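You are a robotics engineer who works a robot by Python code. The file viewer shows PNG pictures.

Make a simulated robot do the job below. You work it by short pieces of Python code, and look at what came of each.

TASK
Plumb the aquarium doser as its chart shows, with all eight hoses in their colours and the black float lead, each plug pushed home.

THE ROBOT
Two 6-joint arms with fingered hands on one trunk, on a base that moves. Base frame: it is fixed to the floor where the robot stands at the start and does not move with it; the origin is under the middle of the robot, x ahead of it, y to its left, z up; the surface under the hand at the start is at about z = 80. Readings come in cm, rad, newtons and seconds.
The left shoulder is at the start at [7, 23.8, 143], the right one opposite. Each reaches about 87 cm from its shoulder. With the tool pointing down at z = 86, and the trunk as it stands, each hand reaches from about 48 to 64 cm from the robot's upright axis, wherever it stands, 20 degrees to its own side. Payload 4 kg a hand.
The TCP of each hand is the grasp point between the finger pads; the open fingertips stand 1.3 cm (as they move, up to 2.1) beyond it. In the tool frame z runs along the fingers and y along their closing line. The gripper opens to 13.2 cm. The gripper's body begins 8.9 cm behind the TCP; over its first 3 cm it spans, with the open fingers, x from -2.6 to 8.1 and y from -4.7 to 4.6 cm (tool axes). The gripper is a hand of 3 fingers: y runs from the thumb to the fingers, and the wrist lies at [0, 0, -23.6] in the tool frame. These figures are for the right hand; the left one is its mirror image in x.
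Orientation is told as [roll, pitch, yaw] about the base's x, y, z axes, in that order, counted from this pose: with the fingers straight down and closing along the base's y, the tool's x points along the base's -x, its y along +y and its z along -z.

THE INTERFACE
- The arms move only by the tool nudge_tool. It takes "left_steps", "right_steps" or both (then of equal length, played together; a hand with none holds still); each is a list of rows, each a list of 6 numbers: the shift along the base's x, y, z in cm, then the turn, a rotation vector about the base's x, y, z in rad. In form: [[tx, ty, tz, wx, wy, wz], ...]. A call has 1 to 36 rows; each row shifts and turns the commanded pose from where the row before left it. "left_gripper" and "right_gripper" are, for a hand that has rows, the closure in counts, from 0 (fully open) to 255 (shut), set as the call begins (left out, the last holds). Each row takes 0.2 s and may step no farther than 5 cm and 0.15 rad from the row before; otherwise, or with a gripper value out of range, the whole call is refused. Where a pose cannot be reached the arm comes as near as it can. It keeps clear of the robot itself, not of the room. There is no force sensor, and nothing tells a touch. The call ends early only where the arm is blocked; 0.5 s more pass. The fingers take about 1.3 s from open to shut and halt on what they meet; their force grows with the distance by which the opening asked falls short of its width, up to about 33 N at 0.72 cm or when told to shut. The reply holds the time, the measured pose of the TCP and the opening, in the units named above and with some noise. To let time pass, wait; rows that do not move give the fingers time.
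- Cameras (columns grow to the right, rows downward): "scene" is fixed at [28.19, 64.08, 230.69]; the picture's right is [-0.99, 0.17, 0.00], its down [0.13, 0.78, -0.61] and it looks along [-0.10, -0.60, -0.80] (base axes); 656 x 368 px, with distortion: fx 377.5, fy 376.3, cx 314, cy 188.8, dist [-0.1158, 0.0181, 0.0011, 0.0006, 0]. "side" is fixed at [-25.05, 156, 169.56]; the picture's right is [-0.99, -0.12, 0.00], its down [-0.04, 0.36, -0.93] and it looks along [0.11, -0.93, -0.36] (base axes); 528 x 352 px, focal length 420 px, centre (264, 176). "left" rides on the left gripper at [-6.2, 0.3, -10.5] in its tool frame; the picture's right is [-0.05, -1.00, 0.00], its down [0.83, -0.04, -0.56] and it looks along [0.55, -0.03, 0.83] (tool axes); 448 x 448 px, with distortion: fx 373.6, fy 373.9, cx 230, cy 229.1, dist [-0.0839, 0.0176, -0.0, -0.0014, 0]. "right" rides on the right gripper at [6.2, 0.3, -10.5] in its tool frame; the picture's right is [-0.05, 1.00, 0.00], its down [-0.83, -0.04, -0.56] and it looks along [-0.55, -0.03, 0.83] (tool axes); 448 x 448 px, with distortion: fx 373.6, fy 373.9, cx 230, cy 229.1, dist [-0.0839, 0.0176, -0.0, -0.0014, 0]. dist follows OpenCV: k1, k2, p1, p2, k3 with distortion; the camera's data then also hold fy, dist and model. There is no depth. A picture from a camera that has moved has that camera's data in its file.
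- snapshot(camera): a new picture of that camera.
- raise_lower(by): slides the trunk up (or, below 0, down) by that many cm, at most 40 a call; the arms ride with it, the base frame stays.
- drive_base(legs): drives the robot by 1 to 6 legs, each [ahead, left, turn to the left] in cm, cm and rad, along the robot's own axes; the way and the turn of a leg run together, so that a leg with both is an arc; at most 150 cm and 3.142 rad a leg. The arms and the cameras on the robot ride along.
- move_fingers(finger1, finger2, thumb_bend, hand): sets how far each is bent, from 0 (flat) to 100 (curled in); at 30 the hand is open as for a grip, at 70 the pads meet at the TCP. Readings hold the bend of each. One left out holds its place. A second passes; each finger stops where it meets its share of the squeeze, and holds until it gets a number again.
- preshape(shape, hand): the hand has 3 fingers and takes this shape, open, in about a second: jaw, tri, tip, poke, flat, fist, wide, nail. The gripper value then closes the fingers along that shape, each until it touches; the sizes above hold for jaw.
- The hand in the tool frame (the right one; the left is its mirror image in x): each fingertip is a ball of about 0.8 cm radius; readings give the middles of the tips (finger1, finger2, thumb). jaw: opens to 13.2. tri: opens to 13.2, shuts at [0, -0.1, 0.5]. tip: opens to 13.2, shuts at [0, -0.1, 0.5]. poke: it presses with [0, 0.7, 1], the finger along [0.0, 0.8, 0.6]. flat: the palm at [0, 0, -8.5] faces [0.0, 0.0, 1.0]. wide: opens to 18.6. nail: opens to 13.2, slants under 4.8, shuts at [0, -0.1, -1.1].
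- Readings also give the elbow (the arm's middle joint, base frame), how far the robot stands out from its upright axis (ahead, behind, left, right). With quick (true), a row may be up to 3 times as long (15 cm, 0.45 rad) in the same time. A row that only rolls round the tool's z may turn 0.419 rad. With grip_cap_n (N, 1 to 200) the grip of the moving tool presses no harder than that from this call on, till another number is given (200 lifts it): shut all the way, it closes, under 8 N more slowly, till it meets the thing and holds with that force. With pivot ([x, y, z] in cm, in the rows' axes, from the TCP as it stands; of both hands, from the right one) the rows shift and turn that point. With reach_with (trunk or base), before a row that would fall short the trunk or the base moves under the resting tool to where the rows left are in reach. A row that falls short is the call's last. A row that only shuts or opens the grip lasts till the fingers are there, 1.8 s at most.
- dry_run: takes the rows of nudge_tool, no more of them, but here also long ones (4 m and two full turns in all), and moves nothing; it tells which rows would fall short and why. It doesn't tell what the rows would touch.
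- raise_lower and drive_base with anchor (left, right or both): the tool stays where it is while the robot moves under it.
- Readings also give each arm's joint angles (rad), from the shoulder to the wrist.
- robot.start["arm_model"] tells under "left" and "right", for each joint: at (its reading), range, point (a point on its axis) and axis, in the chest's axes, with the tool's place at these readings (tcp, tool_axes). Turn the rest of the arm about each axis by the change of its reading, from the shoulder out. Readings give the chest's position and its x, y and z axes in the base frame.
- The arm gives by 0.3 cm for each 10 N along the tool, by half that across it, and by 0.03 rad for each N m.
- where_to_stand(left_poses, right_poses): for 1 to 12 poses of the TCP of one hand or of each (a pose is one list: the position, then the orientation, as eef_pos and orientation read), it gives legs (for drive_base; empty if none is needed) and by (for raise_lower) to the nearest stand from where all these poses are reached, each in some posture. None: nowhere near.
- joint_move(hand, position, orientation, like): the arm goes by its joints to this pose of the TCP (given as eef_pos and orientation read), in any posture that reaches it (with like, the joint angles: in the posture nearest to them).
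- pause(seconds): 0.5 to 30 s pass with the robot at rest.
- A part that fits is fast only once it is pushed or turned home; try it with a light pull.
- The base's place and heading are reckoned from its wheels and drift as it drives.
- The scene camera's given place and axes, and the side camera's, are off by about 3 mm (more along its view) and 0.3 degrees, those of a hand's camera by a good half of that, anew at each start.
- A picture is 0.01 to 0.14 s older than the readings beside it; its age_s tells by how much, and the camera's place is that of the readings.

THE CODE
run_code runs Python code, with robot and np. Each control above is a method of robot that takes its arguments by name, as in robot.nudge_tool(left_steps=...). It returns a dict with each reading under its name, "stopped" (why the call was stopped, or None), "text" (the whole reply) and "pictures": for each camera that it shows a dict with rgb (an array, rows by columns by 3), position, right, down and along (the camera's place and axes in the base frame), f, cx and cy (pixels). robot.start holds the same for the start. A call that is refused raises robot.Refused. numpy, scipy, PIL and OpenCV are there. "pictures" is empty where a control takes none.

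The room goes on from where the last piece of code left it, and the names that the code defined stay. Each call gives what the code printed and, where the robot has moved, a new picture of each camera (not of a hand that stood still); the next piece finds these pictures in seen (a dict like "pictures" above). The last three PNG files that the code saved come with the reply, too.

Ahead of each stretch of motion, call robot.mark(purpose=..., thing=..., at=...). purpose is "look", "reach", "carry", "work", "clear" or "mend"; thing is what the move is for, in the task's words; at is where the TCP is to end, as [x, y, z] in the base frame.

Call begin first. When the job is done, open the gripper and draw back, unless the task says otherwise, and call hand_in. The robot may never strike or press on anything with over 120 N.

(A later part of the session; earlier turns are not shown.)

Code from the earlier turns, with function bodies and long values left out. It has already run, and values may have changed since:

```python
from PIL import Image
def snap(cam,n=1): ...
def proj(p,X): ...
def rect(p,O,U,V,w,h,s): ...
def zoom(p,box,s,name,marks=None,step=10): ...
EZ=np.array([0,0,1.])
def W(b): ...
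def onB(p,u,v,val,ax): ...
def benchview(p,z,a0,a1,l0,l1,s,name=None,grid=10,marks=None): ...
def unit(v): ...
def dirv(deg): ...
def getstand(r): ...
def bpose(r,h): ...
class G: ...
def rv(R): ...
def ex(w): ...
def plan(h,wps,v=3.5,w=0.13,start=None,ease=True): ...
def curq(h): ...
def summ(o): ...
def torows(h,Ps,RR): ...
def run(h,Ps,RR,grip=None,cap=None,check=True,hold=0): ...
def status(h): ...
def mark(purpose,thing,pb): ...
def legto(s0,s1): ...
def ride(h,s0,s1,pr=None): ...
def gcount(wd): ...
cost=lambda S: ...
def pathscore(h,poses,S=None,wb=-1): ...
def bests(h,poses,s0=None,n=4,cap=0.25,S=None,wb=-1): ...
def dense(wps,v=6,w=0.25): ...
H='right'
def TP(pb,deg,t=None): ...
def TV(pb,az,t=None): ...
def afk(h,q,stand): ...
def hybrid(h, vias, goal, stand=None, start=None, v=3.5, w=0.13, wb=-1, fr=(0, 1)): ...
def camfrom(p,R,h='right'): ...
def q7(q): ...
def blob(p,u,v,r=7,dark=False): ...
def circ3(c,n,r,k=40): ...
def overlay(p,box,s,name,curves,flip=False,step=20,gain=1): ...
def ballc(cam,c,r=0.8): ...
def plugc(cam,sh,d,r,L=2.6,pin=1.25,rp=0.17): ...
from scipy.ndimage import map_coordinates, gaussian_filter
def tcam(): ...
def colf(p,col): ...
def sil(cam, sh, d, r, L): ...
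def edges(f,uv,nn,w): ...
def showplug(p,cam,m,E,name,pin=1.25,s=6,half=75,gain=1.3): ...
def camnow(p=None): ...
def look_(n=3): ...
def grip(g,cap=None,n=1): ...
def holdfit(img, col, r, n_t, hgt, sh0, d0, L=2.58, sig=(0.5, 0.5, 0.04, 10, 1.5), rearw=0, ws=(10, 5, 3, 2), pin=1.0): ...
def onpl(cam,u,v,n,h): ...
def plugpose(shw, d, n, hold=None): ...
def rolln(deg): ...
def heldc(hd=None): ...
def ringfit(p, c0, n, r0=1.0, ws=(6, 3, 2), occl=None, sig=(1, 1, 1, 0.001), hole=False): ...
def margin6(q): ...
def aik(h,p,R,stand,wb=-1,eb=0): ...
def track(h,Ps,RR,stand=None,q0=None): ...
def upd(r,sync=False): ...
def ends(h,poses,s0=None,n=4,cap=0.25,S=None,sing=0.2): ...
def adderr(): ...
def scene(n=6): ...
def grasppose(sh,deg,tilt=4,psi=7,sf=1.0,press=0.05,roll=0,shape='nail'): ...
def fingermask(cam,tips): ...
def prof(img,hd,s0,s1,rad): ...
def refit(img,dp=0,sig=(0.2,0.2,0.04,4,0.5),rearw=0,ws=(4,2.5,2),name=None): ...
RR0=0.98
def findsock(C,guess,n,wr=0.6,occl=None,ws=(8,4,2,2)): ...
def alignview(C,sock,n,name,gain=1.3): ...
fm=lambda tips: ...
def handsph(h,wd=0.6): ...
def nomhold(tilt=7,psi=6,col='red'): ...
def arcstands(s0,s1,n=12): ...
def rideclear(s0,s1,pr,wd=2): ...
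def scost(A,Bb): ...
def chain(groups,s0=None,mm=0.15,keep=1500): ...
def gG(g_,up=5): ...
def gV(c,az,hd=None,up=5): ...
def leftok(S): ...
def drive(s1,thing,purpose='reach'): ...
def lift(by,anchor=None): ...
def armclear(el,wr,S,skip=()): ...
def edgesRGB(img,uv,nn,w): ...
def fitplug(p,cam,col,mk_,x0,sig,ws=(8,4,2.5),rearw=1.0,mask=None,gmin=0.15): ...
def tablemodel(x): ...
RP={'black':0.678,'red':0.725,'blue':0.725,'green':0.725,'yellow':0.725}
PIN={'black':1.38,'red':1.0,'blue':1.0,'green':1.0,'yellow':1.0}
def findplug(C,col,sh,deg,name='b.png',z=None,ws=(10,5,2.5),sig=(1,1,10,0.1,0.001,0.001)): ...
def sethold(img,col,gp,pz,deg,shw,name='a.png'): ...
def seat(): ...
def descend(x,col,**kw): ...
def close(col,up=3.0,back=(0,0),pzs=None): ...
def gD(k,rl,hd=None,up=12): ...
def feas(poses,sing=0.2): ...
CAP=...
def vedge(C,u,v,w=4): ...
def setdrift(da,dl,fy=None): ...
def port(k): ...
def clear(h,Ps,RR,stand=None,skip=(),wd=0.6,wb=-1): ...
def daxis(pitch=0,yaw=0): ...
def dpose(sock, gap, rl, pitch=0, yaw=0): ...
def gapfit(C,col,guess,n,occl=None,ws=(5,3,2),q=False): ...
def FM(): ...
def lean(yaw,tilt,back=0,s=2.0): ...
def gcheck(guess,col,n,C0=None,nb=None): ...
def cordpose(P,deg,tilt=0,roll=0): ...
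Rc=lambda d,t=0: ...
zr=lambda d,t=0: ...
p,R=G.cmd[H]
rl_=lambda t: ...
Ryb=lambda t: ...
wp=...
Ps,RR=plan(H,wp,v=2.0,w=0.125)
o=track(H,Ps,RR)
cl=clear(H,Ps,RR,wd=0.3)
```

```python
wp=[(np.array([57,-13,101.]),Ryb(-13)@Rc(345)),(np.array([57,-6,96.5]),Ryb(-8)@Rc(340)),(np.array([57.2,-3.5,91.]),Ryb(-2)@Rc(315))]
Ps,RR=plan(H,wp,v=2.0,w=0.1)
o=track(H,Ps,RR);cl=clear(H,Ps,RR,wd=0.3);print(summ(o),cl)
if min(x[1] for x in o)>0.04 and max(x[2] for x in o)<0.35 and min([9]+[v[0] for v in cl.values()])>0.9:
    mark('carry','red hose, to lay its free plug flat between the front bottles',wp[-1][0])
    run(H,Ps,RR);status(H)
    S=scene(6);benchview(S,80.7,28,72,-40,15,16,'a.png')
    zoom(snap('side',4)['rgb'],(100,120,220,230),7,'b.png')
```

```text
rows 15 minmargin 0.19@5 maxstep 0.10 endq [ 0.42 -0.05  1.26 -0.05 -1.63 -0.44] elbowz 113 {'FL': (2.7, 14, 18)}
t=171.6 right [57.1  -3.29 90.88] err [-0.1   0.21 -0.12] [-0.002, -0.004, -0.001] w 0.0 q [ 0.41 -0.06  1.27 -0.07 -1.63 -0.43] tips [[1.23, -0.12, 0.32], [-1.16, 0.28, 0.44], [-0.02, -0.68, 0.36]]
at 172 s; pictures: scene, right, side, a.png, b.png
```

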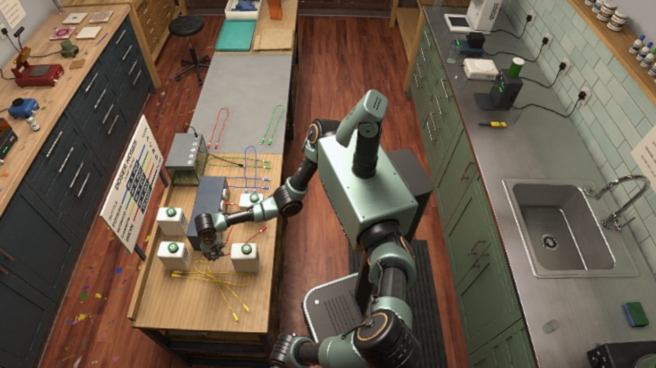

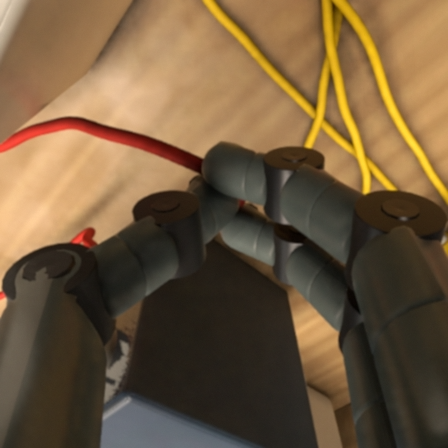

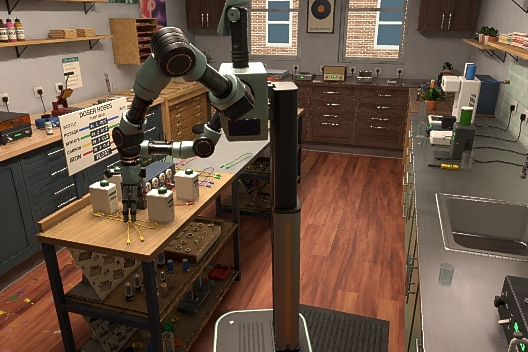

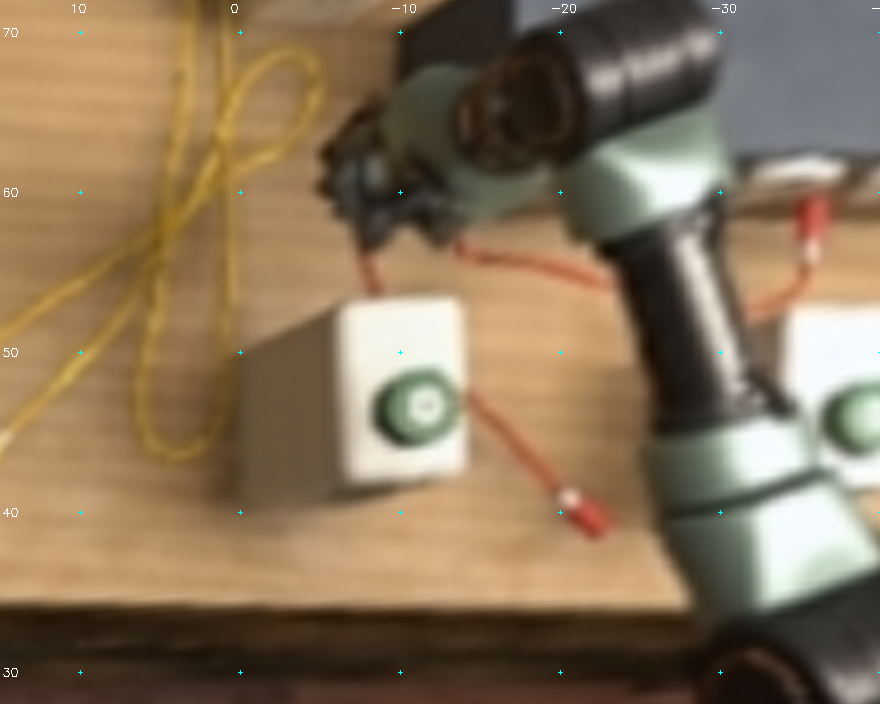

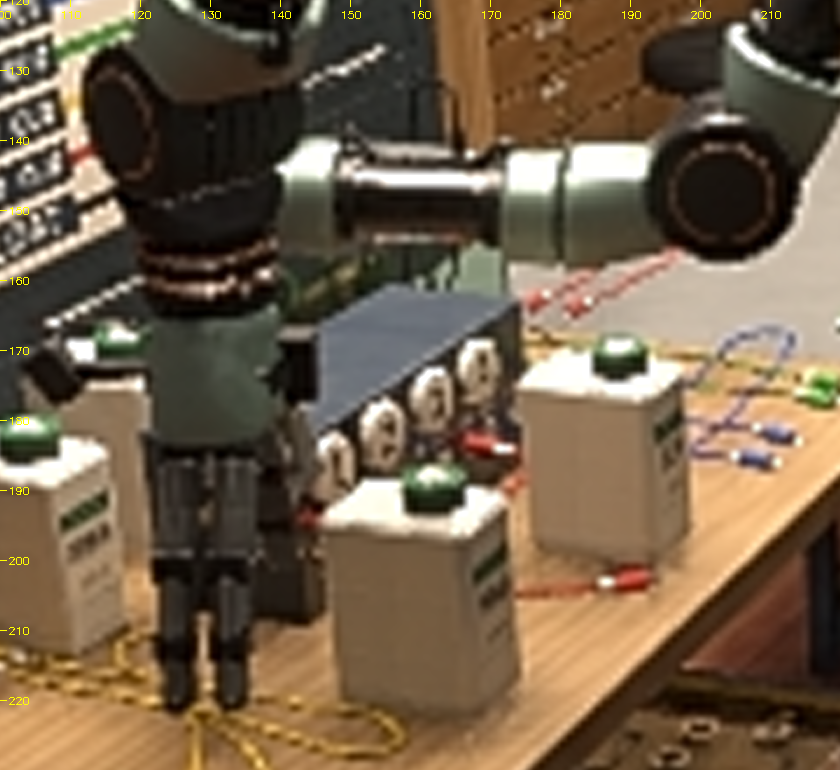

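```python
wp=[(np.array([57.6,-1,89.5]),Rc(305)),(np.array([58.2,0.6,87.]),Rc(300))]
Ps,RR=plan(H,wp,v=1.5,w=0.1)
o=track(H,Ps,RR);cl=clear(H,Ps,RR,wd=0.3);print(summ(o),cl)
if min(x[1] for x in o)>0.04 and max(x[2] for x in o)<0.35 and min([9]+[v[0] for v in cl.values()])>0.9:
    run(H,Ps,RR);status(H)
    S=scene(6);benchview(S,80.7,28,72,-40,15,16,'a.png')
    zoom(snap('side',4)['rgb'],(100,120,220,230),7,'b.png')
```

```text
rows 5 minmargin 0.29@4 maxstep 0.10 endq [ 0.56 -0.1   0.91 -0.09 -1.46 -0.13] elbowz 115 {'FL': (2.5, 1, 18)}
t=173.9 right [58.11  0.78 86.68] err [-0.09  0.18 -0.32] [-0.006, 0.013, 0.001] w 0.0 q [ 0.58 -0.1   0.88 -0.09 -1.45 -0.12] tips [[1.23, -0.12, 0.32], [-1.16, 0.28, 0.44], [-0.02, -0.68, 0.36]]
at 174 s; pictures: scene, right, side, a.png, b.png
```

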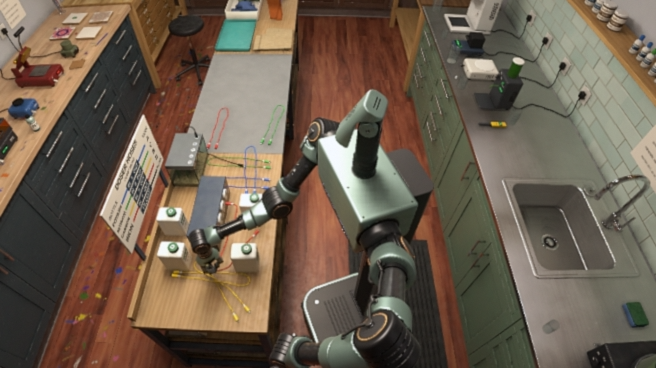

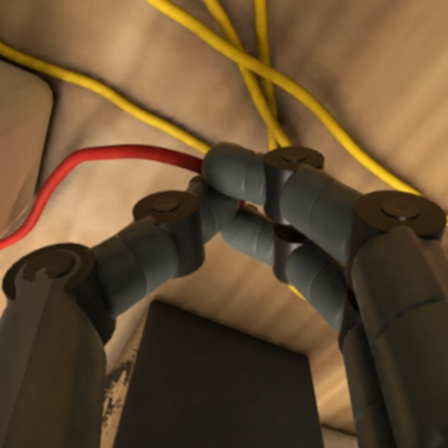

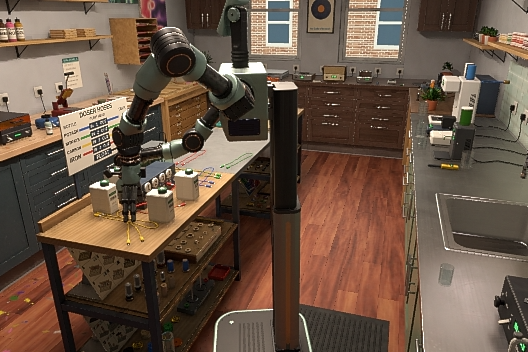

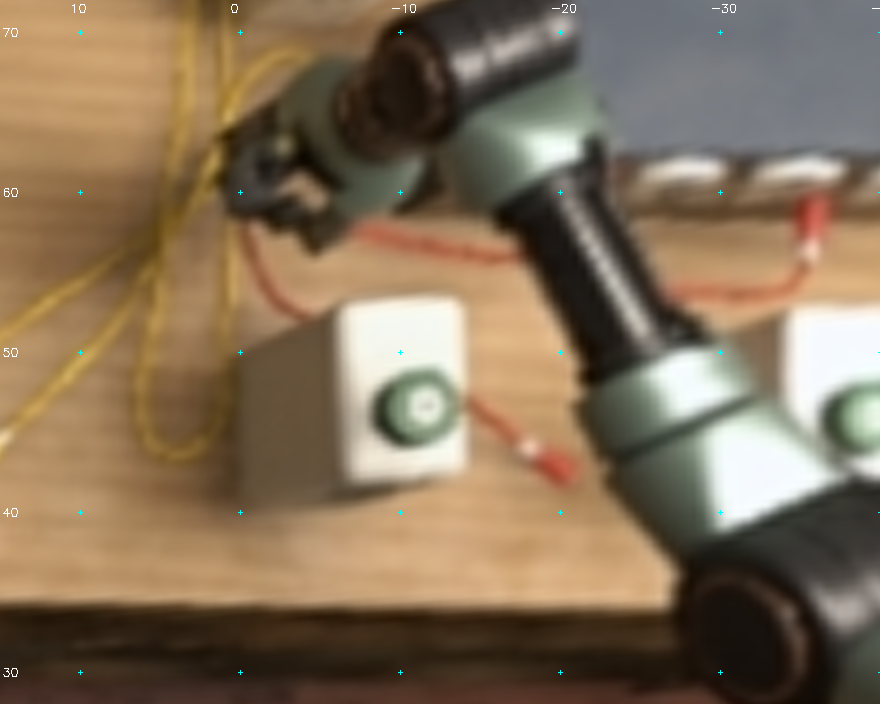

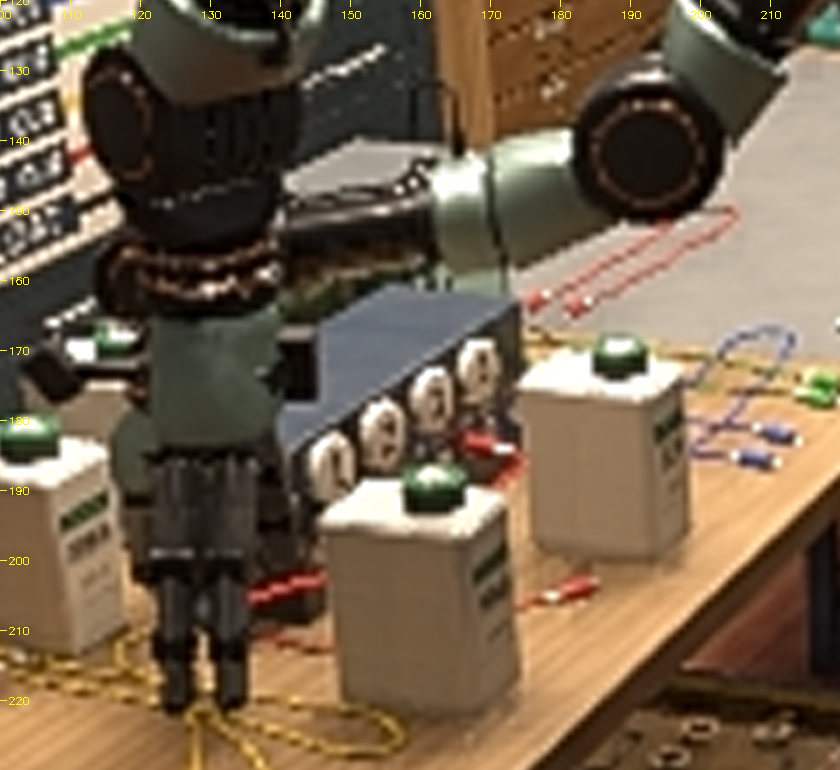

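```python
p,R=G.cmd[H]
wp=[(p+[0,0,0.3],R),(np.array([57.6,-1.5,94]),Rc(292)),(np.array([53,-11,100.]),Ryb(-10)@Rc(262))]
Ps,RR=plan(H,wp,v=3.5,w=0.13);Ps=np.vstack([[p],Ps]);RR=np.vstack([[R],RR])
o=track(H,Ps,RR);cl=clear(H,Ps,RR,wd=3);print(summ(o),cl)
if min(x[1] for x in o)>0.04 and max(x[2] for x in o)<0.35 and min([9]+[v[0] for v in cl.values()])>0.5:
    mark('clear','red hose',wp[-1][0])
    run(H,Ps,RR,grip=gcount(3));status(H)
    S=scene(6);benchview(S,80.7,28,72,-40,15,16,'a.png')
    C=look_(4);benchview(C,80.725,30,60,-35,-5,28,'b.png',grid=5)
```

```text
rows 9 minmargin 0.13@7 maxstep 0.17 endq [ 0.17  0.1   1.88  0.05 -1.87  0.49] elbowz 112 {'FL': (2.1, 2, 18)}
t=177.5 right [ 52.86 -10.71  99.74] err [-0.14  0.29 -0.26] [-0.001, 0.003, -0.001] w 3.08 q [ 0.17  0.09  1.88  0.03 -1.87  0.48] tips [[1.17, 2.5, 0.61], [-1.21, 2.14, 0.48], [0.03, -2.37, 0.42]]
at 178 s; pictures: scene, right, side, a.png, b.png
```

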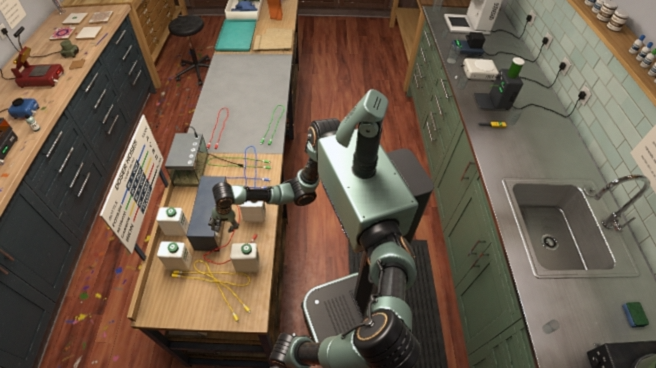

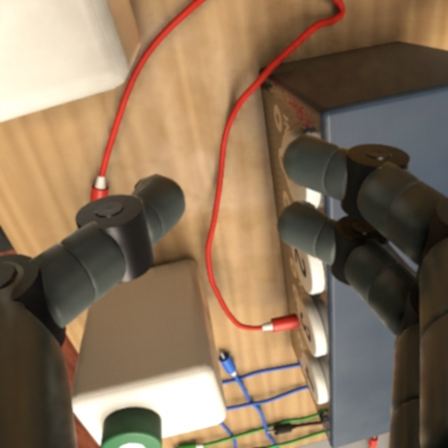

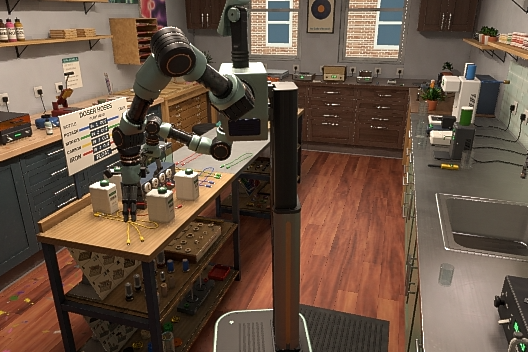

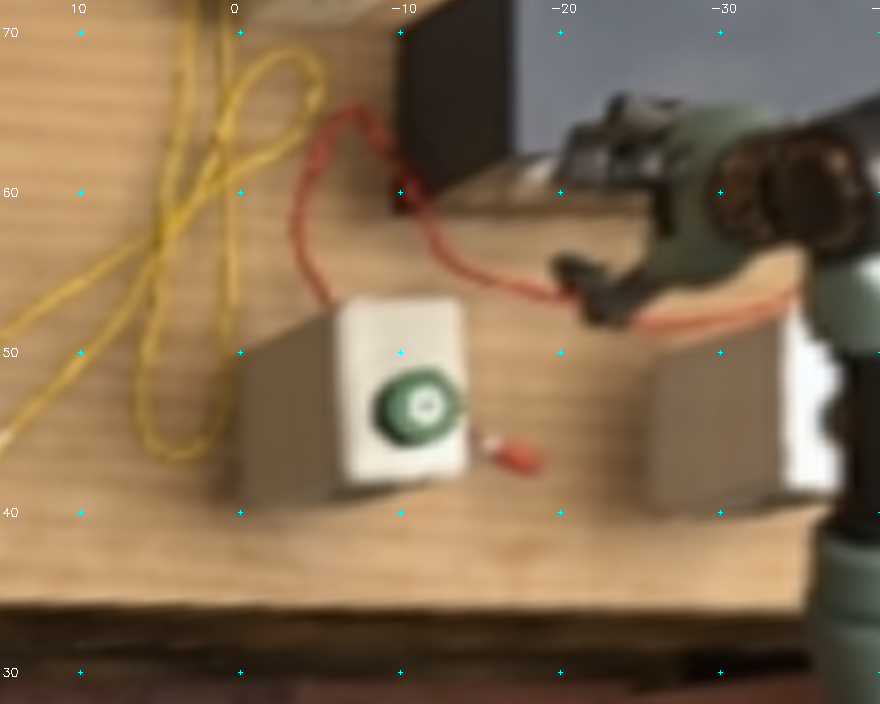

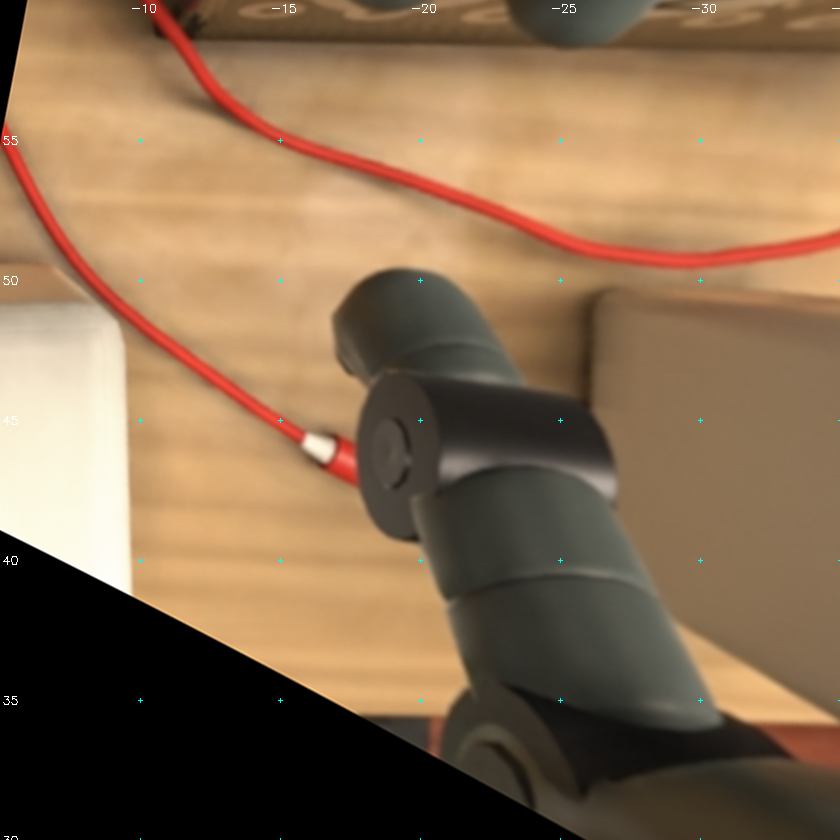

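```python
setdrift(0.1,-0.65)
s0=getstand(G.r)
for tilt,psi,roll in ((7,6,0),(4,2,0),(2,0,0),(2,-5,0),(0,-5,0)):
    g=grasppose([42.5,-19.2,80.725],240,tilt,psi,1.0,0.15,roll);q,m,el,wr=aik(H,g[0],g[1],s0,-1)
    print(tilt,psi,roll,np.round(q,2),round(float(m),2),clear(H,[g[0]],[g[1]],wd=2.2,skip=('table',)))
hd=nomhold(3,2);cap=CAP['IRON']+G.dr
for az in (120,150,180,210,240,270,300):
    a=gV(cap,az,hd);print(az,[ (np.round(aik(H,p,R,s0,-1)[0],2),round(float(aik(H,p,R,s0,-1)[1]),2)) for p,R in a[:1]],chain([a]))
```

```text
7 6 0 [-0.04  0.13  1.48  0.04 -1.5   0.75] 0.5 {'FL': (0.5, 0, 27), 'cFL': (3.0, 0, 27)}
4 2 0 [-0.06  0.16  1.49  0.11 -1.47  0.82] 0.54 {'FL': (1.2, 0, 27), 'cFL': (3.5, 0, 27)}
2 0 0 [-0.07  0.17  1.51  0.15 -1.44  0.85] 0.57 {'FL': (1.6, 0, 27), 'cFL': (3.8, 0, 27)}
2 -5 0 [-0.07  0.17  1.5   0.15 -1.44  0.94] 0.56 {'FL': (1.9, 0, 27), 'FR': (3.9, 0, 9)}
0 -5 0 [-0.09  0.19  1.52  0.19 -1.41  0.94] 0.59 {'FL': (2.2, 0, 27), 'FR': (3.8, 0, 9)}
120 [(array([-0.33, -0.11,  1.63, -1.69, -1.37, -2.89]), 0.11)] ([([-2.0, 12.0, 143.0, 0.5], 0.29)], 31.03301979419898)
150 [(array([-0.63,  0.05,  1.81, -1.8 , -0.92, -2.69]), 0.31)] ([([-4.0, 0.0, 146.0, 0.3], 0.25)], 17.208043429525656)
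180 [(array([-0.82,  0.41,  1.79, -2.08, -0.71, -2.17]), 0.33)] ([([-4.0, -3.0, 143.0, 0.3], 0.28)], 2.969204373366615)
210 [(array([-0.85,  0.74,  1.6 , -2.65, -0.8 , -1.46]), 0.22)] ([([-10.0, -6.0, 143.0, 0.4], 0.25)], 25.00537837510908)
240 [(array([-0.62,  0.85,  1.25,  3.01, -1.19, -0.91]), -0.14)] ([([-6.0, -3.0, 143.0, 0.1], 0.33)], 25.839746475219727)
270 [(array([-0.08,  0.78,  0.74,  2.35, -1.83, -0.71]), 0.1)] ([([-4.0, -3.0, 143.0, 0.3], 0.18)], 6.9802484413921455)
300 [(array([ 0.51,  0.7 ,  0.19,  1.49, -2.33, -1.04]), -1.0)] ([([2.0, -18.0, 143.0, 0.6], 0.28)], 37.12763625942789)
at 178 s; pictures: none, as the robot has not moved
```

```python
G.errs=[np.array([-0.05,0.2,-0.15])];G.off=G.errs[0].copy()
kw=dict(tilt=3,psi=0,sf=1.0,press=0.15)
g=grasppose([42.5,-19.2,80.725],240,**kw);pre=(g[0]+[0,0,3],g[1])
Ps,RR=plan(H,[(g[0]+[2,0.3,15.5],Ryb(-3)@Rc(246)),(g[0]+[0,0,9],g[1]),pre],v=3.2)
o=track(H,Ps,RR);cl=clear(H,Ps,RR,wd=2.5);print(summ(o),cl,clear(H,Ps[:5],RR[:5],wd=9))
mark('reach','red hose, free plug',g[0])
r=robot.preshape(shape='nail',hand='right');upd(r)
run(H,Ps,RR,grip=gcount(2.2));status(H);adderr()
C=look_(4);x=findplug(C,'red',[42.5,-19.2],240,name='a.png',ws=(14,7,3))
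```

```text
rows 9 minmargin 0.12@0 maxstep 0.12 endq [-0.08  0.18  1.61  0.15 -1.55  0.87] elbowz 111 {'FL': (1.5, 8, 27), 'table': (3.1, 8, 0), 'cFL': (3.4, 7, 27)} {'FR': (3.8, 4, 5)}
t=180.7 right [ 43.42 -17.3   82.68] err [-0.18  0.18 -0.2 ] [-0.001, 0.0, 0.0] w 2.49 q [-0.08  0.17  1.6   0.14 -1.55  0.87] tips [[1.28, 1.74, -1.09], [-1.13, 1.75, -1.1], [0.02, -2.21, -1.3]]
plug [ 42.62 -19.05 243.21   0.69   2.64  80.72] rms 0.26 38
at 181 s; pictures: scene, right, side, a.png
```

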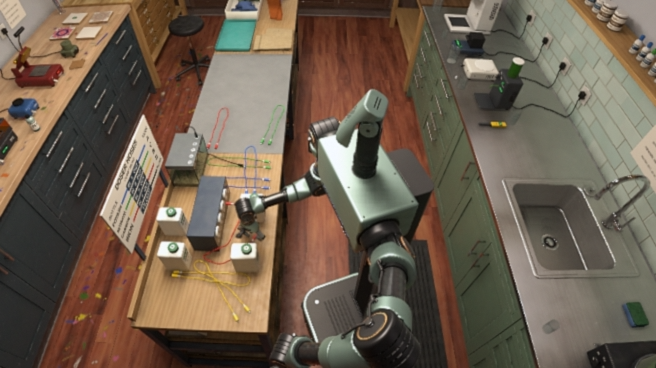

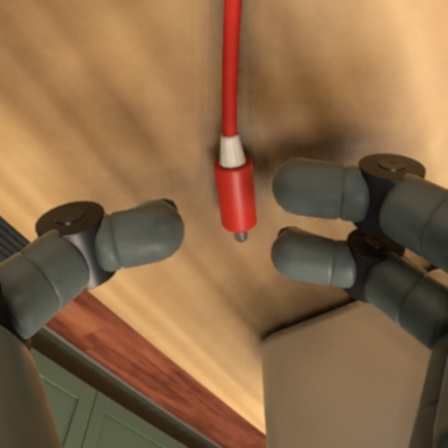

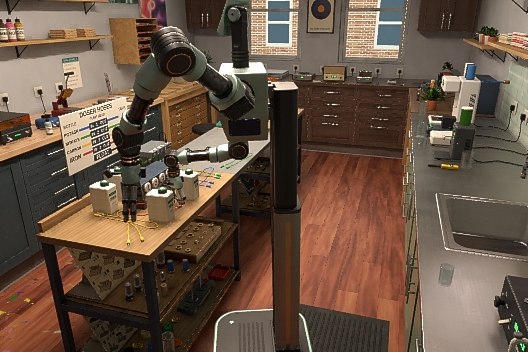

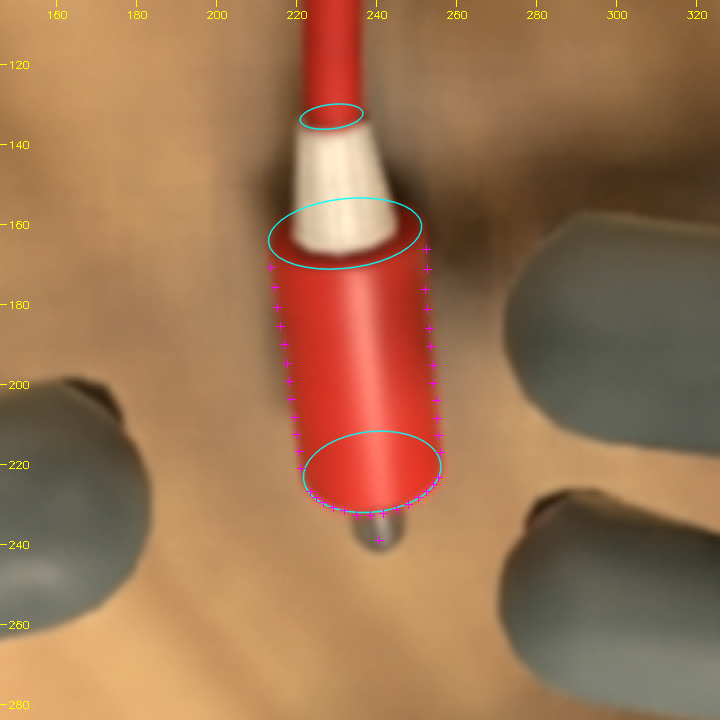

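```python
kw=dict(tilt=3,psi=1,sf=0.95,press=0.15)
g=grasppose([x[0],x[1],x[5]],x[2],**kw);print(clear(H,[g[0]],[g[1]],wd=2.4,skip=('table',)))
descend(x,'red',**kw)
z=bpose(G.r,H)[0][2];print(z,G.gp[0][2]+G.off[2])
if abs(z-(G.gp[0][2]+G.off[2]))<0.4 and np.linalg.norm(G.xd[:2]-x[:2])<0.45:
    close('red')
else: Image.fromarray(G.imd).save('a.png')
```

```text
{'FL': (1.1, 0, 27), 'cFL': (3.3, 0, 27)}
t=182.0 right [ 43.44 -17.24  79.79] err [-0.21  0.08 -0.12] [-0.002, 0.003, 0.003] w 2.21 q [-0.06  0.15  1.49  0.11 -1.46  0.78] tips [[1.14, 1.87, -1.1], [-1.14, 1.93, -1.11], [-0.03, -1.96, -1.17]]
plug [ 42.66 -18.94 242.88   0.69   2.64  80.72] rms 0.30 38
79.79 79.73046318873651
t=183.1 right [ 43.45 -17.25  79.8 ] err [-0.2   0.08 -0.11] [-0.004, 0.004, 0.003] w 0.8 q [-0.06  0.15  1.49  0.11 -1.46  0.78] tips [[1.2, 0.92, -1.12], [-1.18, 1.16, -1.1], [0.02, -1.52, -1.23]]
t=184.3 right [ 43.56 -17.16  82.87] err [-0.09  0.17 -0.04] [-0.002, 0.003, 0.003] w 0.5 q [-0.08  0.16  1.61  0.13 -1.55  0.79] tips [[1.17, 0.89, -1.08], [-1.15, 1.01, -1.06], [0.05, -1.2, -1.31]]
pick z 79.76523159436826
hold [ 0.02 -0.18 -0.02 -0.39 -1.97] rms 0.58 n 21 sh [-2.07 -0.18 -0.78] d [-1.   -0.03  0.09]
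tips s [3.28 0.97 2.12] above [0.01 0.19 0.34] yaw 1.7 tilt 5.0
at 184 s; pictures: scene, right, side, a.png
```

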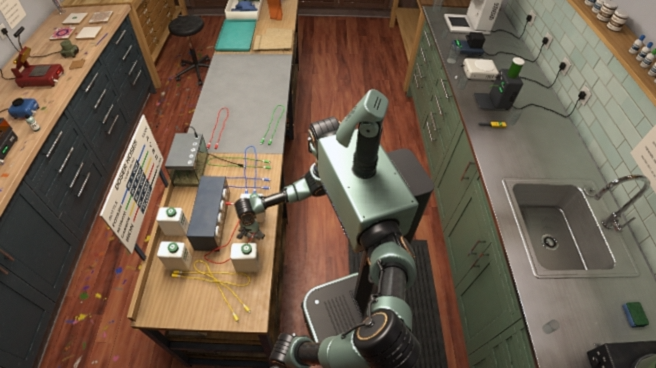

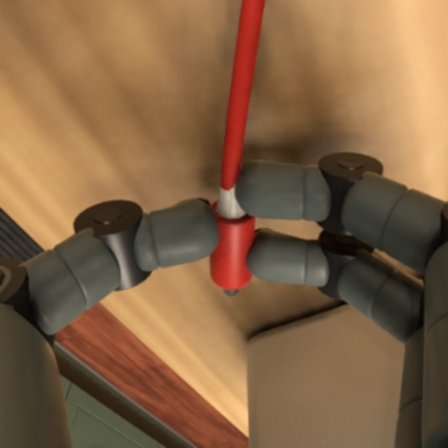

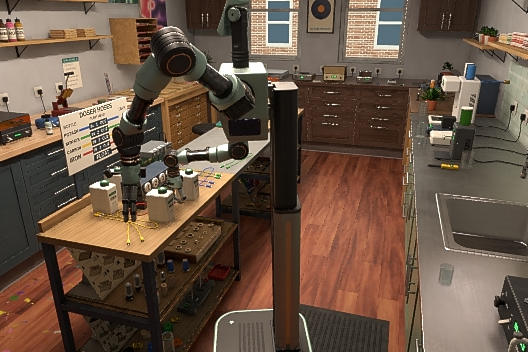

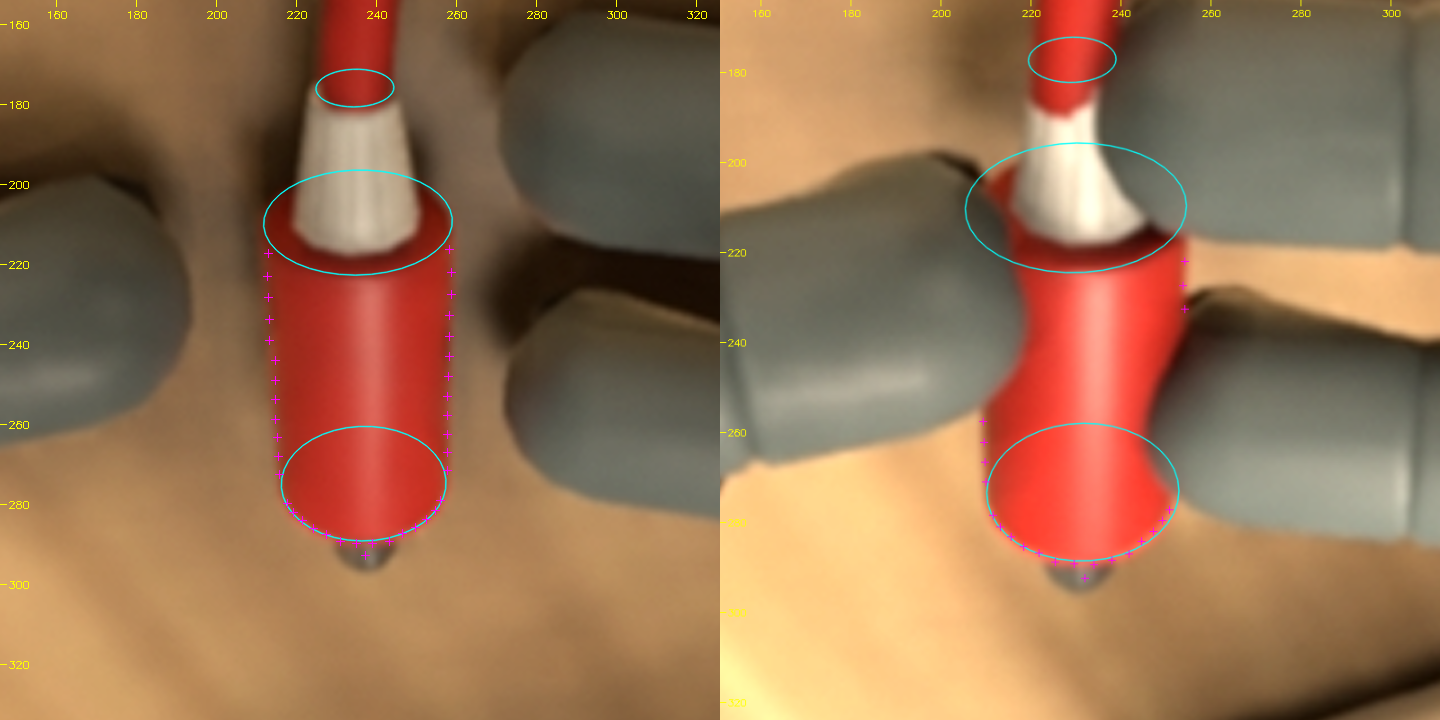

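```python
def sethold(img,col,gp,pz,deg,shw,name='a.png',r=None):
    Rp=gp[1];n_t=Rp.T@EZ;hgt=shw[2]-pz;pin=PIN[col];r=r or float(np.clip(G.xd[3],RP[col]-0.03,RP[col]+0.01))
    sh0=Rp.T@(np.array(shw)-(gp[0]+G.off));d0=Rp.T@dirv(deg)
    m,im=holdfit(img,col,r,n_t,hgt,sh0,d0,L=2.64,sig=(0.3,0.3,0.02,8,0.3),ws=(10,5,2.5,2),pin=pin,rearw=0)
    G.hold=dict(sh=m[0],d=m[1],n=unit(n_t-m[1]*(n_t@m[1])),r=r,pin=pin,col=col,L=2.64);seat()
    if name: Image.fromarray(im).save(name)
    return im
xd=G.xd;sethold(G.Ch,'red',G.gp,79.77,xd[2],[xd[0],xd[1],xd[5]])
def vpose(sock,gap,az): return plugpose(np.array(sock)+EZ*(gap+G.hold['pin']),-EZ,dirv(az))
cap=CAP['IRON']+G.dr;s0=getstand(G.r);p,R=G.cmd[H]
for az in (170,180,195,210):
    goal=vpose(cap,2.5,az)
    Ps,RR=hybrid(H,[p+[0,-0.3,7],p+[0,-2,14.5],goal[0]+[0,4,1]],goal,fr=(0.25,1))
    o=track(H,Ps,RR);print(az,summ(o),clear(H,Ps,RR),[round(float(aik(H,*vpose(cap,g_,az),s0,-1)[1]),2) for g_ in(2.5,-1.4)])
    print('  rot',np.degrees(sum(np.linalg.norm(rv(a.T@b)) for a,b in zip(RR[:-1],RR[1:]))),np.degrees(np.linalg.norm(rv(R.T@goal[1]))),np.round([(Rr@G.hold['d']) for Rr in RR[::4]],1).tolist())
```

```text
hold [ 0.02 -0.2  -0.   -2.04 -0.07] rms 0.48 n 21 sh [-2.06 -0.21 -0.84] d [-1.   -0.06  0.05]
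tips s [3.3  0.99 2.07] above [0.06 0.17 0.35] yaw 3.4 tilt 3.1
170 rows 41 minmargin 0.11@19 maxstep 0.17 endq [-0.82  0.34  1.95 -1.8  -0.75 -2.54] elbowz 112 {'FL': (1.8, 0, 27), 'cFR': (2.4, 31, 7), 'cFL': (2.7, 0, 27)} [0.33, 0.4]
  rot 290.85655936335684 109.578674125139 [[-0.5, -0.9, -0.0], [-0.1, -1.0, -0.0], [0.3, -0.9, 0.3], [0.5, -0.6, 0.6], [0.7, -0.2, 0.7], [0.8, 0.3, 0.6], [0.7, 0.6, 0.2], [0.6, 0.8, -0.2], [0.3, 0.7, -0.6], [0.1, 0.4, -0.9], [0.0, -0.0, -1.0]]
180 rows 42 minmargin 0.08@18 maxstep 0.17 endq [-0.88  0.49  1.92 -1.91 -0.72 -2.33] elbowz 112 {'FL': (1.8, 0, 27), 'cFR': (2.1, 32, 9), 'cFL': (2.7, 0, 27), 'FR': (3.7, 31, 9)} [0.27, 0.36]
  rot 294.8301569996395 104.80171137346501 [[-0.5, -0.9, -0.0], [-0.1, -1.0, -0.0], [0.2, -0.9, 0.3], [0.5, -0.6, 0.6], [0.7, -0.2, 0.7], [0.8, 0.3, 0.6], [0.7, 0.6, 0.3], [0.6, 0.8, -0.2], [0.4, 0.7, -0.6], [0.1, 0.4, -0.9], [0.0, 0.0, -1.0]]
195 rows 43 minmargin 0.04@17 maxstep 0.17 endq [-0.94  0.71  1.85 -2.13 -0.74 -1.98] elbowz 112 {'cFR': (1.2, 32, 9), 'FL': (1.8, 0, 27), 'cFL': (2.7, 0, 27), 'FR': (3.1, 32, 9)} [0.21, 0.32]
  rot 300.09255586237595 98.66321836355725 [[-0.5, -0.9, -0.0], [-0.2, -1.0, -0.0], [0.2, -0.9, 0.3], [0.4, -0.6, 0.7], [0.6, -0.2, 0.8], [0.7, 0.3, 0.6], [0.7, 0.6, 0.3], [0.6, 0.8, -0.1], [0.4, 0.8, -0.5], [0.2, 0.5, -0.8], [0.0, 0.1, -1.0]]
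210 rows 43 minmargin -0.00@15 maxstep 0.17 endq [-0.95  0.87  1.73 -2.41 -0.81 -1.63] elbowz 112 {'cFR': (0.3, 31, 9), 'FL': (1.8, 0, 27), 'FR': (2.4, 30, 9), 'cFL': (2.7, 0, 27)} [0.2, 0.18]
  rot 304.16803074610976 93.98777962213627 [[-0.5, -0.9, -0.0], [-0.2, -1.0, 0.0], [0.1, -0.9, 0.4], [0.3, -0.6, 0.7], [0.6, -0.2, 0.8], [0.7, 0.3, 0.7], [0.7, 0.7, 0.3], [0.6, 0.8, -0.1], [0.3, 0.8, -0.5], [0.1, 0.5, -0.9], [0.0, 0.1, -1.0]]
at 184 s; pictures: a.png
```

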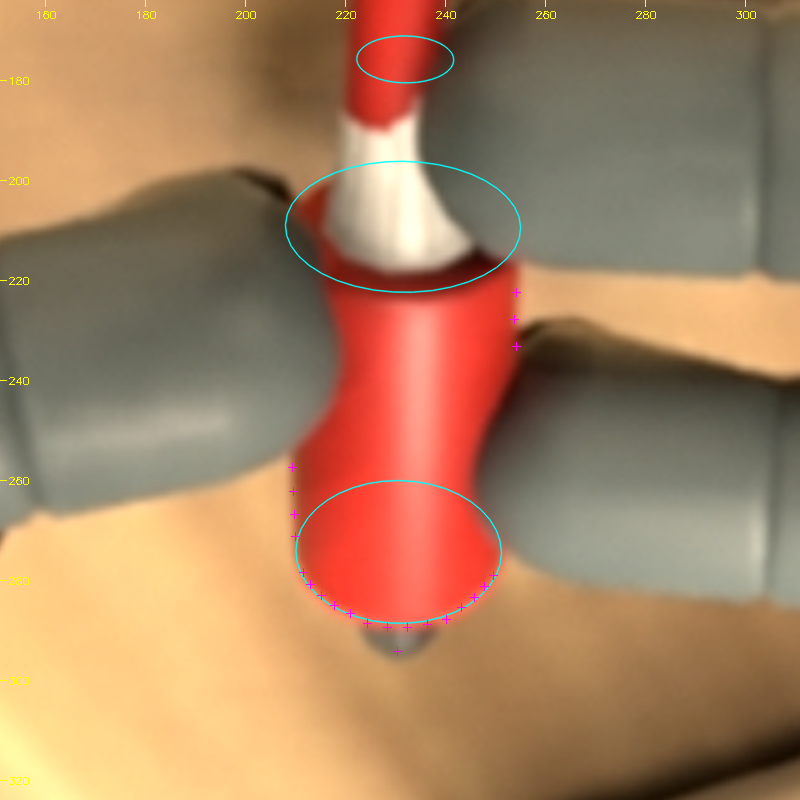

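```python
print([np.round(j['range'],2).tolist() for j in robot.start['arm_model']['right']['joints']] if 'joints' in robot.start['arm_model']['right'] else robot.start['arm_model']['right'].keys())
for az in (245,255,262,270):
    goal=vpose(cap,2.5,az)
    Ps,RR=hybrid(H,[p+[0,-0.3,7],p+[0,-2,15.5],goal[0]+[0,4,2]],goal,fr=(0.25,1))
    o=track(H,Ps,RR);print(az,summ(o),clear(H,Ps,RR),[round(float(aik(H,*vpose(cap,g_,az),s0,-1)[1]),2) for g_ in(2.5,-1.4)])
    print('  rot',np.degrees(sum(np.linalg.norm(rv(a.T@b)) for a,b in zip(RR[:-1],RR[1:]))),np.degrees(np.linalg.norm(rv(R.T@goal[1]))))
Sd=snap('side',16)
ims=[]
for a_,l0,l1 in ((39.3,-32.9,-25.6),(39.6,-7.3,0),(70.7,-8,-0.6)):
    ims.append(rect(Sd,W([a_,l1+2,95]),W([0,-1,0]),W([0,0,-1]),l1-l0+4,16,30))
Image.fromarray(np.hstack([np.clip(i.astype(float)*1.6,0,255).astype(np.uint8) for i in ims])).save('a.png')
```

```text
dict_keys(['at', 'range', 'point', 'axis', 'slides', 'tcp', 'tool_axes'])
245 rows 22 minmargin -0.20@21 maxstep 0.22 endq [-0.67  0.97  1.33  3.07 -1.2  -0.92] elbowz 112 {'FL': (1.7, 0, 27), 'cFL': (2.7, 0, 27), 'cFR': (3.8, 21, 1)} [-0.2, -0.01]
  rot 144.52380518495934 90.00249041171516
255 rows 21 minmargin 0.03@20 maxstep 0.21 endq [-0.51  0.94  1.19  2.84 -1.39 -0.78] elbowz 112 {'FL': (1.8, 0, 27), 'cFL': (2.7, 0, 27), 'cFR': (3.8, 20, 1)} [0.03, 0.2]
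  rot 140.76529121347423 90.79796459085475
262 rows 21 minmargin 0.18@20 maxstep 0.19 endq [-0.38  0.91  1.08  2.68 -1.54 -0.71] elbowz 112 {'FL': (1.8, 0, 27), 'cFL': (2.7, 0, 27), 'cFR': (3.8, 20, 1)} [0.18, 0.22]
  rot 139.54230882867495 91.86039598192792
270 rows 21 minmargin 0.28@20 maxstep 0.18 endq [-0.21  0.87  0.95  2.5  -1.72 -0.66] elbowz 112 {'FL': (1.8, 0, 27), 'cFL': (2.7, 0, 27), 'cFR': (3.8, 20, 1)} [0.28, 0.04]
  rot 139.63673562162427 93.5633594431633
at 184 s; pictures: a.png
```

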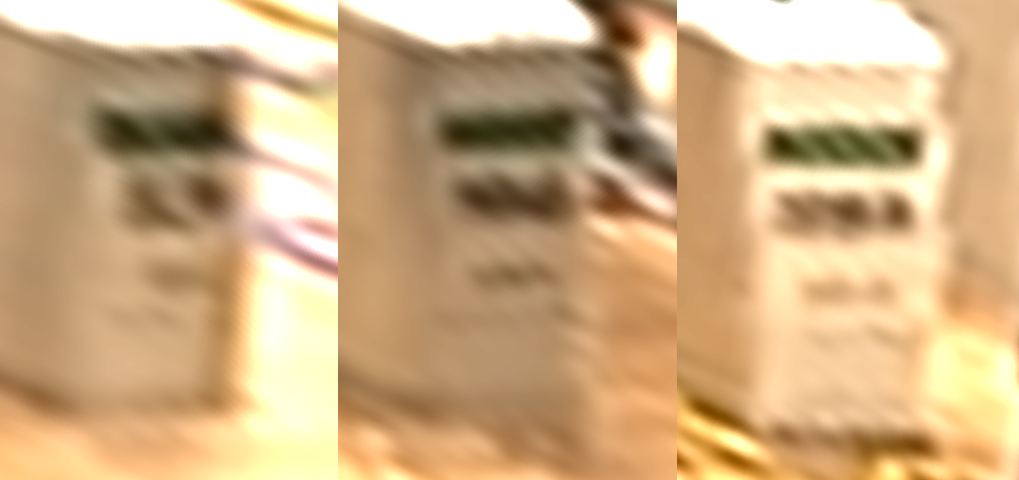

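```python
az=262;goal=vpose(cap,1.6,az)
Ps,RR=hybrid(H,[p+[0,-0.3,7],p+[0,-2,15.5],goal[0]+[0,3.5,2.8]],goal,fr=(0.25,0.95))
print(summ(track(H,Ps,RR)),clear(H,Ps,RR))
mark('carry','red hose plug to the IRON bottle',vpose(cap,-1,az)[0])
run(H,Ps,RR);status(H);adderr()
C=look_(6);refit(C,sig=(0.2,0.2,0.02,3,0.3));seat()
overlay(C,np.array([140,170,320,380]),4,'a.png',heldc()+[proj(C,circ3(W(cap),EZ,RR0))],gain=1.1)
```

```text
rows 22 minmargin 0.22@20 maxstep 0.18 endq [-0.34  0.88  1.04  2.64 -1.57 -0.71] elbowz 112 {'FL': (1.7, 0, 27), 'cFL': (2.7, 0, 27), 'cFR': (2.9, 21, 1)}
t=189.9 right [ 43.52 -29.07 101.46] err [-0.01  0.13  0.01] [0.001, 0.001, -0.002] w 0.45 q [-0.35  0.87  1.06  2.64 -1.55 -0.71] tips [[1.2, 0.79, -1.2], [-1.15, 1.01, -1.06], [-0.07, -1.2, -1.17]]
refit [-0.04 -0.02 -0.    0.53 -0.01] rms 0.33 n 21 sh [-2.02 -0.22 -0.85] d [-1.   -0.05  0.05]
tips s [3.28 0.94 1.92] above [0.18 0.17 0.22] yaw 2.8 tilt 3.1
at 190 s; pictures: scene, right, side, a.png
```

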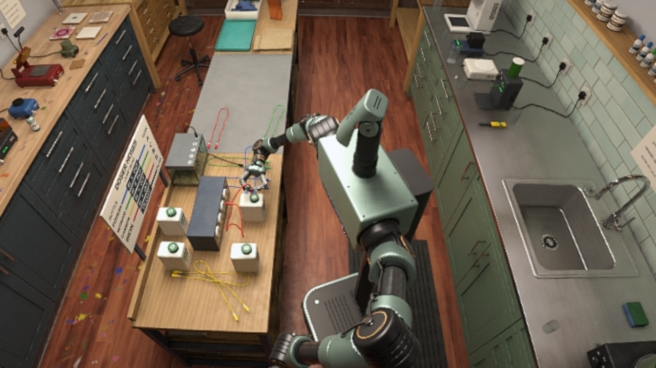

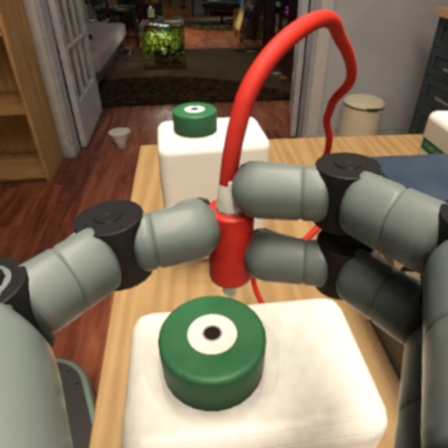

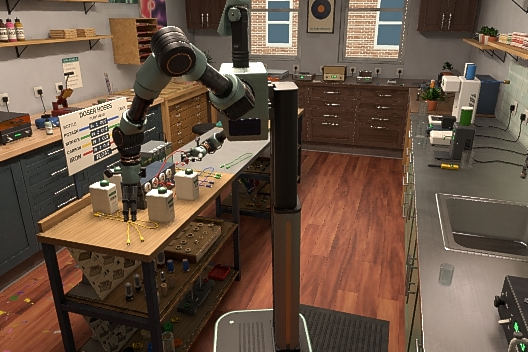

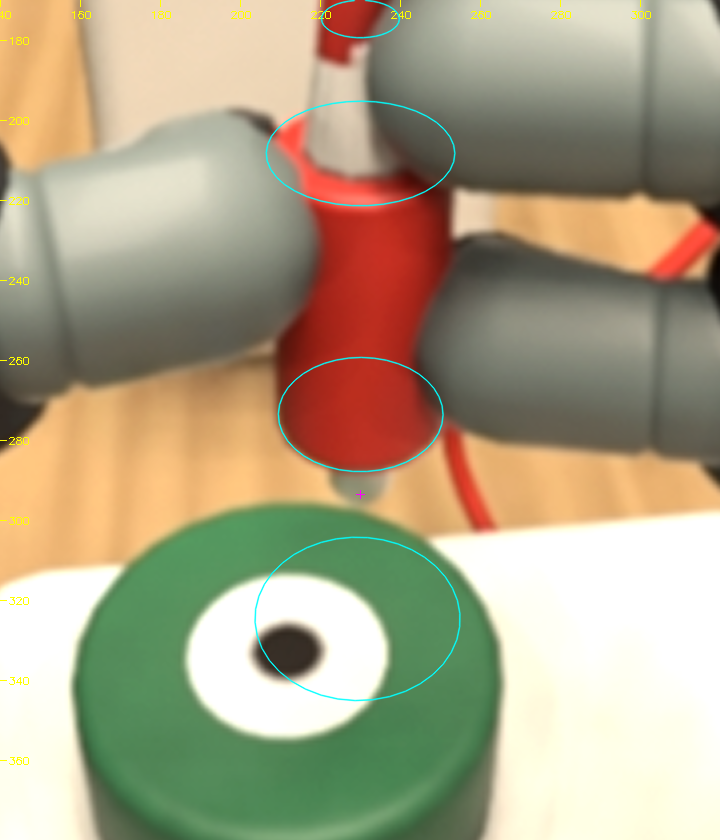

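```python
def conev(C,cam,sh,d,rc,sL=2.64,w=9):
    # offset (px) of the white cone's base edge from the model, on the side facing the camera
    c=np.array(sh)-np.array(d)*sL;t=cam['position']-c;t=unit(t-d*(t@d));e=np.cross(d,t)
    x=C['rgb'].astype(float);f=gaussian_filter(np.log(x.min(2)+12),0.5);out=[]
    for a in np.radians([-25,-12,0,12,25]):
        X=c+rc*(t*np.cos(a)+e*np.sin(a));u=proj(cam,X);dv=proj(cam,X+d*0.1)-u;dv/=np.linalg.norm(dv)
        s=np.arange(-w,w+.01,0.1);v=map_coordinates(f,[u[1]+s*dv[1],u[0]+s*dv[0]],order=3);g=-np.gradient(v);k=g.argmax()
        lo,hi=max(k-12,0),min(k+13,len(s));gg=np.clip(g[lo:hi],0,None)**2;out.append((s[lo:hi]*gg).sum()/gg.sum())
    return float(np.median(out))
m=tablemodel(G.xd)
for rc in (0.45,0.5,0.55): print(rc,conev(G.Cd,G.Cd,m[0],m[1],rc))
RC=0.5;CB0=conev(G.Cd,G.Cd,m[0],m[1],RC)
def refit2(C,sig=(0.3,0.2,0.02,3,0.05),ws=(5,2.5,2),n=3,q=False):
    import io,contextlib
    h0=G.hold;dp=0
    for i in range(n+1):
        G.hold=h0
        with contextlib.redirect_stdout(io.StringIO()): x=refit(C,dp=dp,sig=sig,ws=ws)
        hd=G.hold;e=conev(C,tcam(),hd['sh'],hd['d'],RC)-CB0
        if i<n: dp=float(np.clip(dp-e/0.92,-9,9))
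    print('refit2',np.round(x[:4],2),'dpitch %.1f res %.2f sh'%(dp,e),hd['sh']);seat()
refit2(C)
g=onB(C,211.5,333.5,cap[2],2);s,E=findsock(C,g,EZ)
x2,E2,e2=ringfit(C,g,EZ,RR0,sig=[1,1,0.001,0.2]);print(s)
alignview(C,s,EZ,'a.png',gain=1)
```

```text
0.45 0.3999315993017693
0.5 -0.6080335222520148
0.55 -1.834703053374496
refit2 [ 0.09 -0.01  0.   -0.09] dpitch -5.1 res -0.19 sh [-2.1  -0.24 -0.71]
tips s [3.39 1.06 2.03] above [0.01 0.21 0.17] yaw 2.9 tilt 8.2
ring [ 42.49 -30.3   96.7    0.95] by radius [ 42.51 -29.99  96.29] res 0.05 n 48
[ 42.5  -30.11  96.45]
gap 1.83 miss [0.77 0.53 0.  ]
at 190 s; pictures: a.png
```

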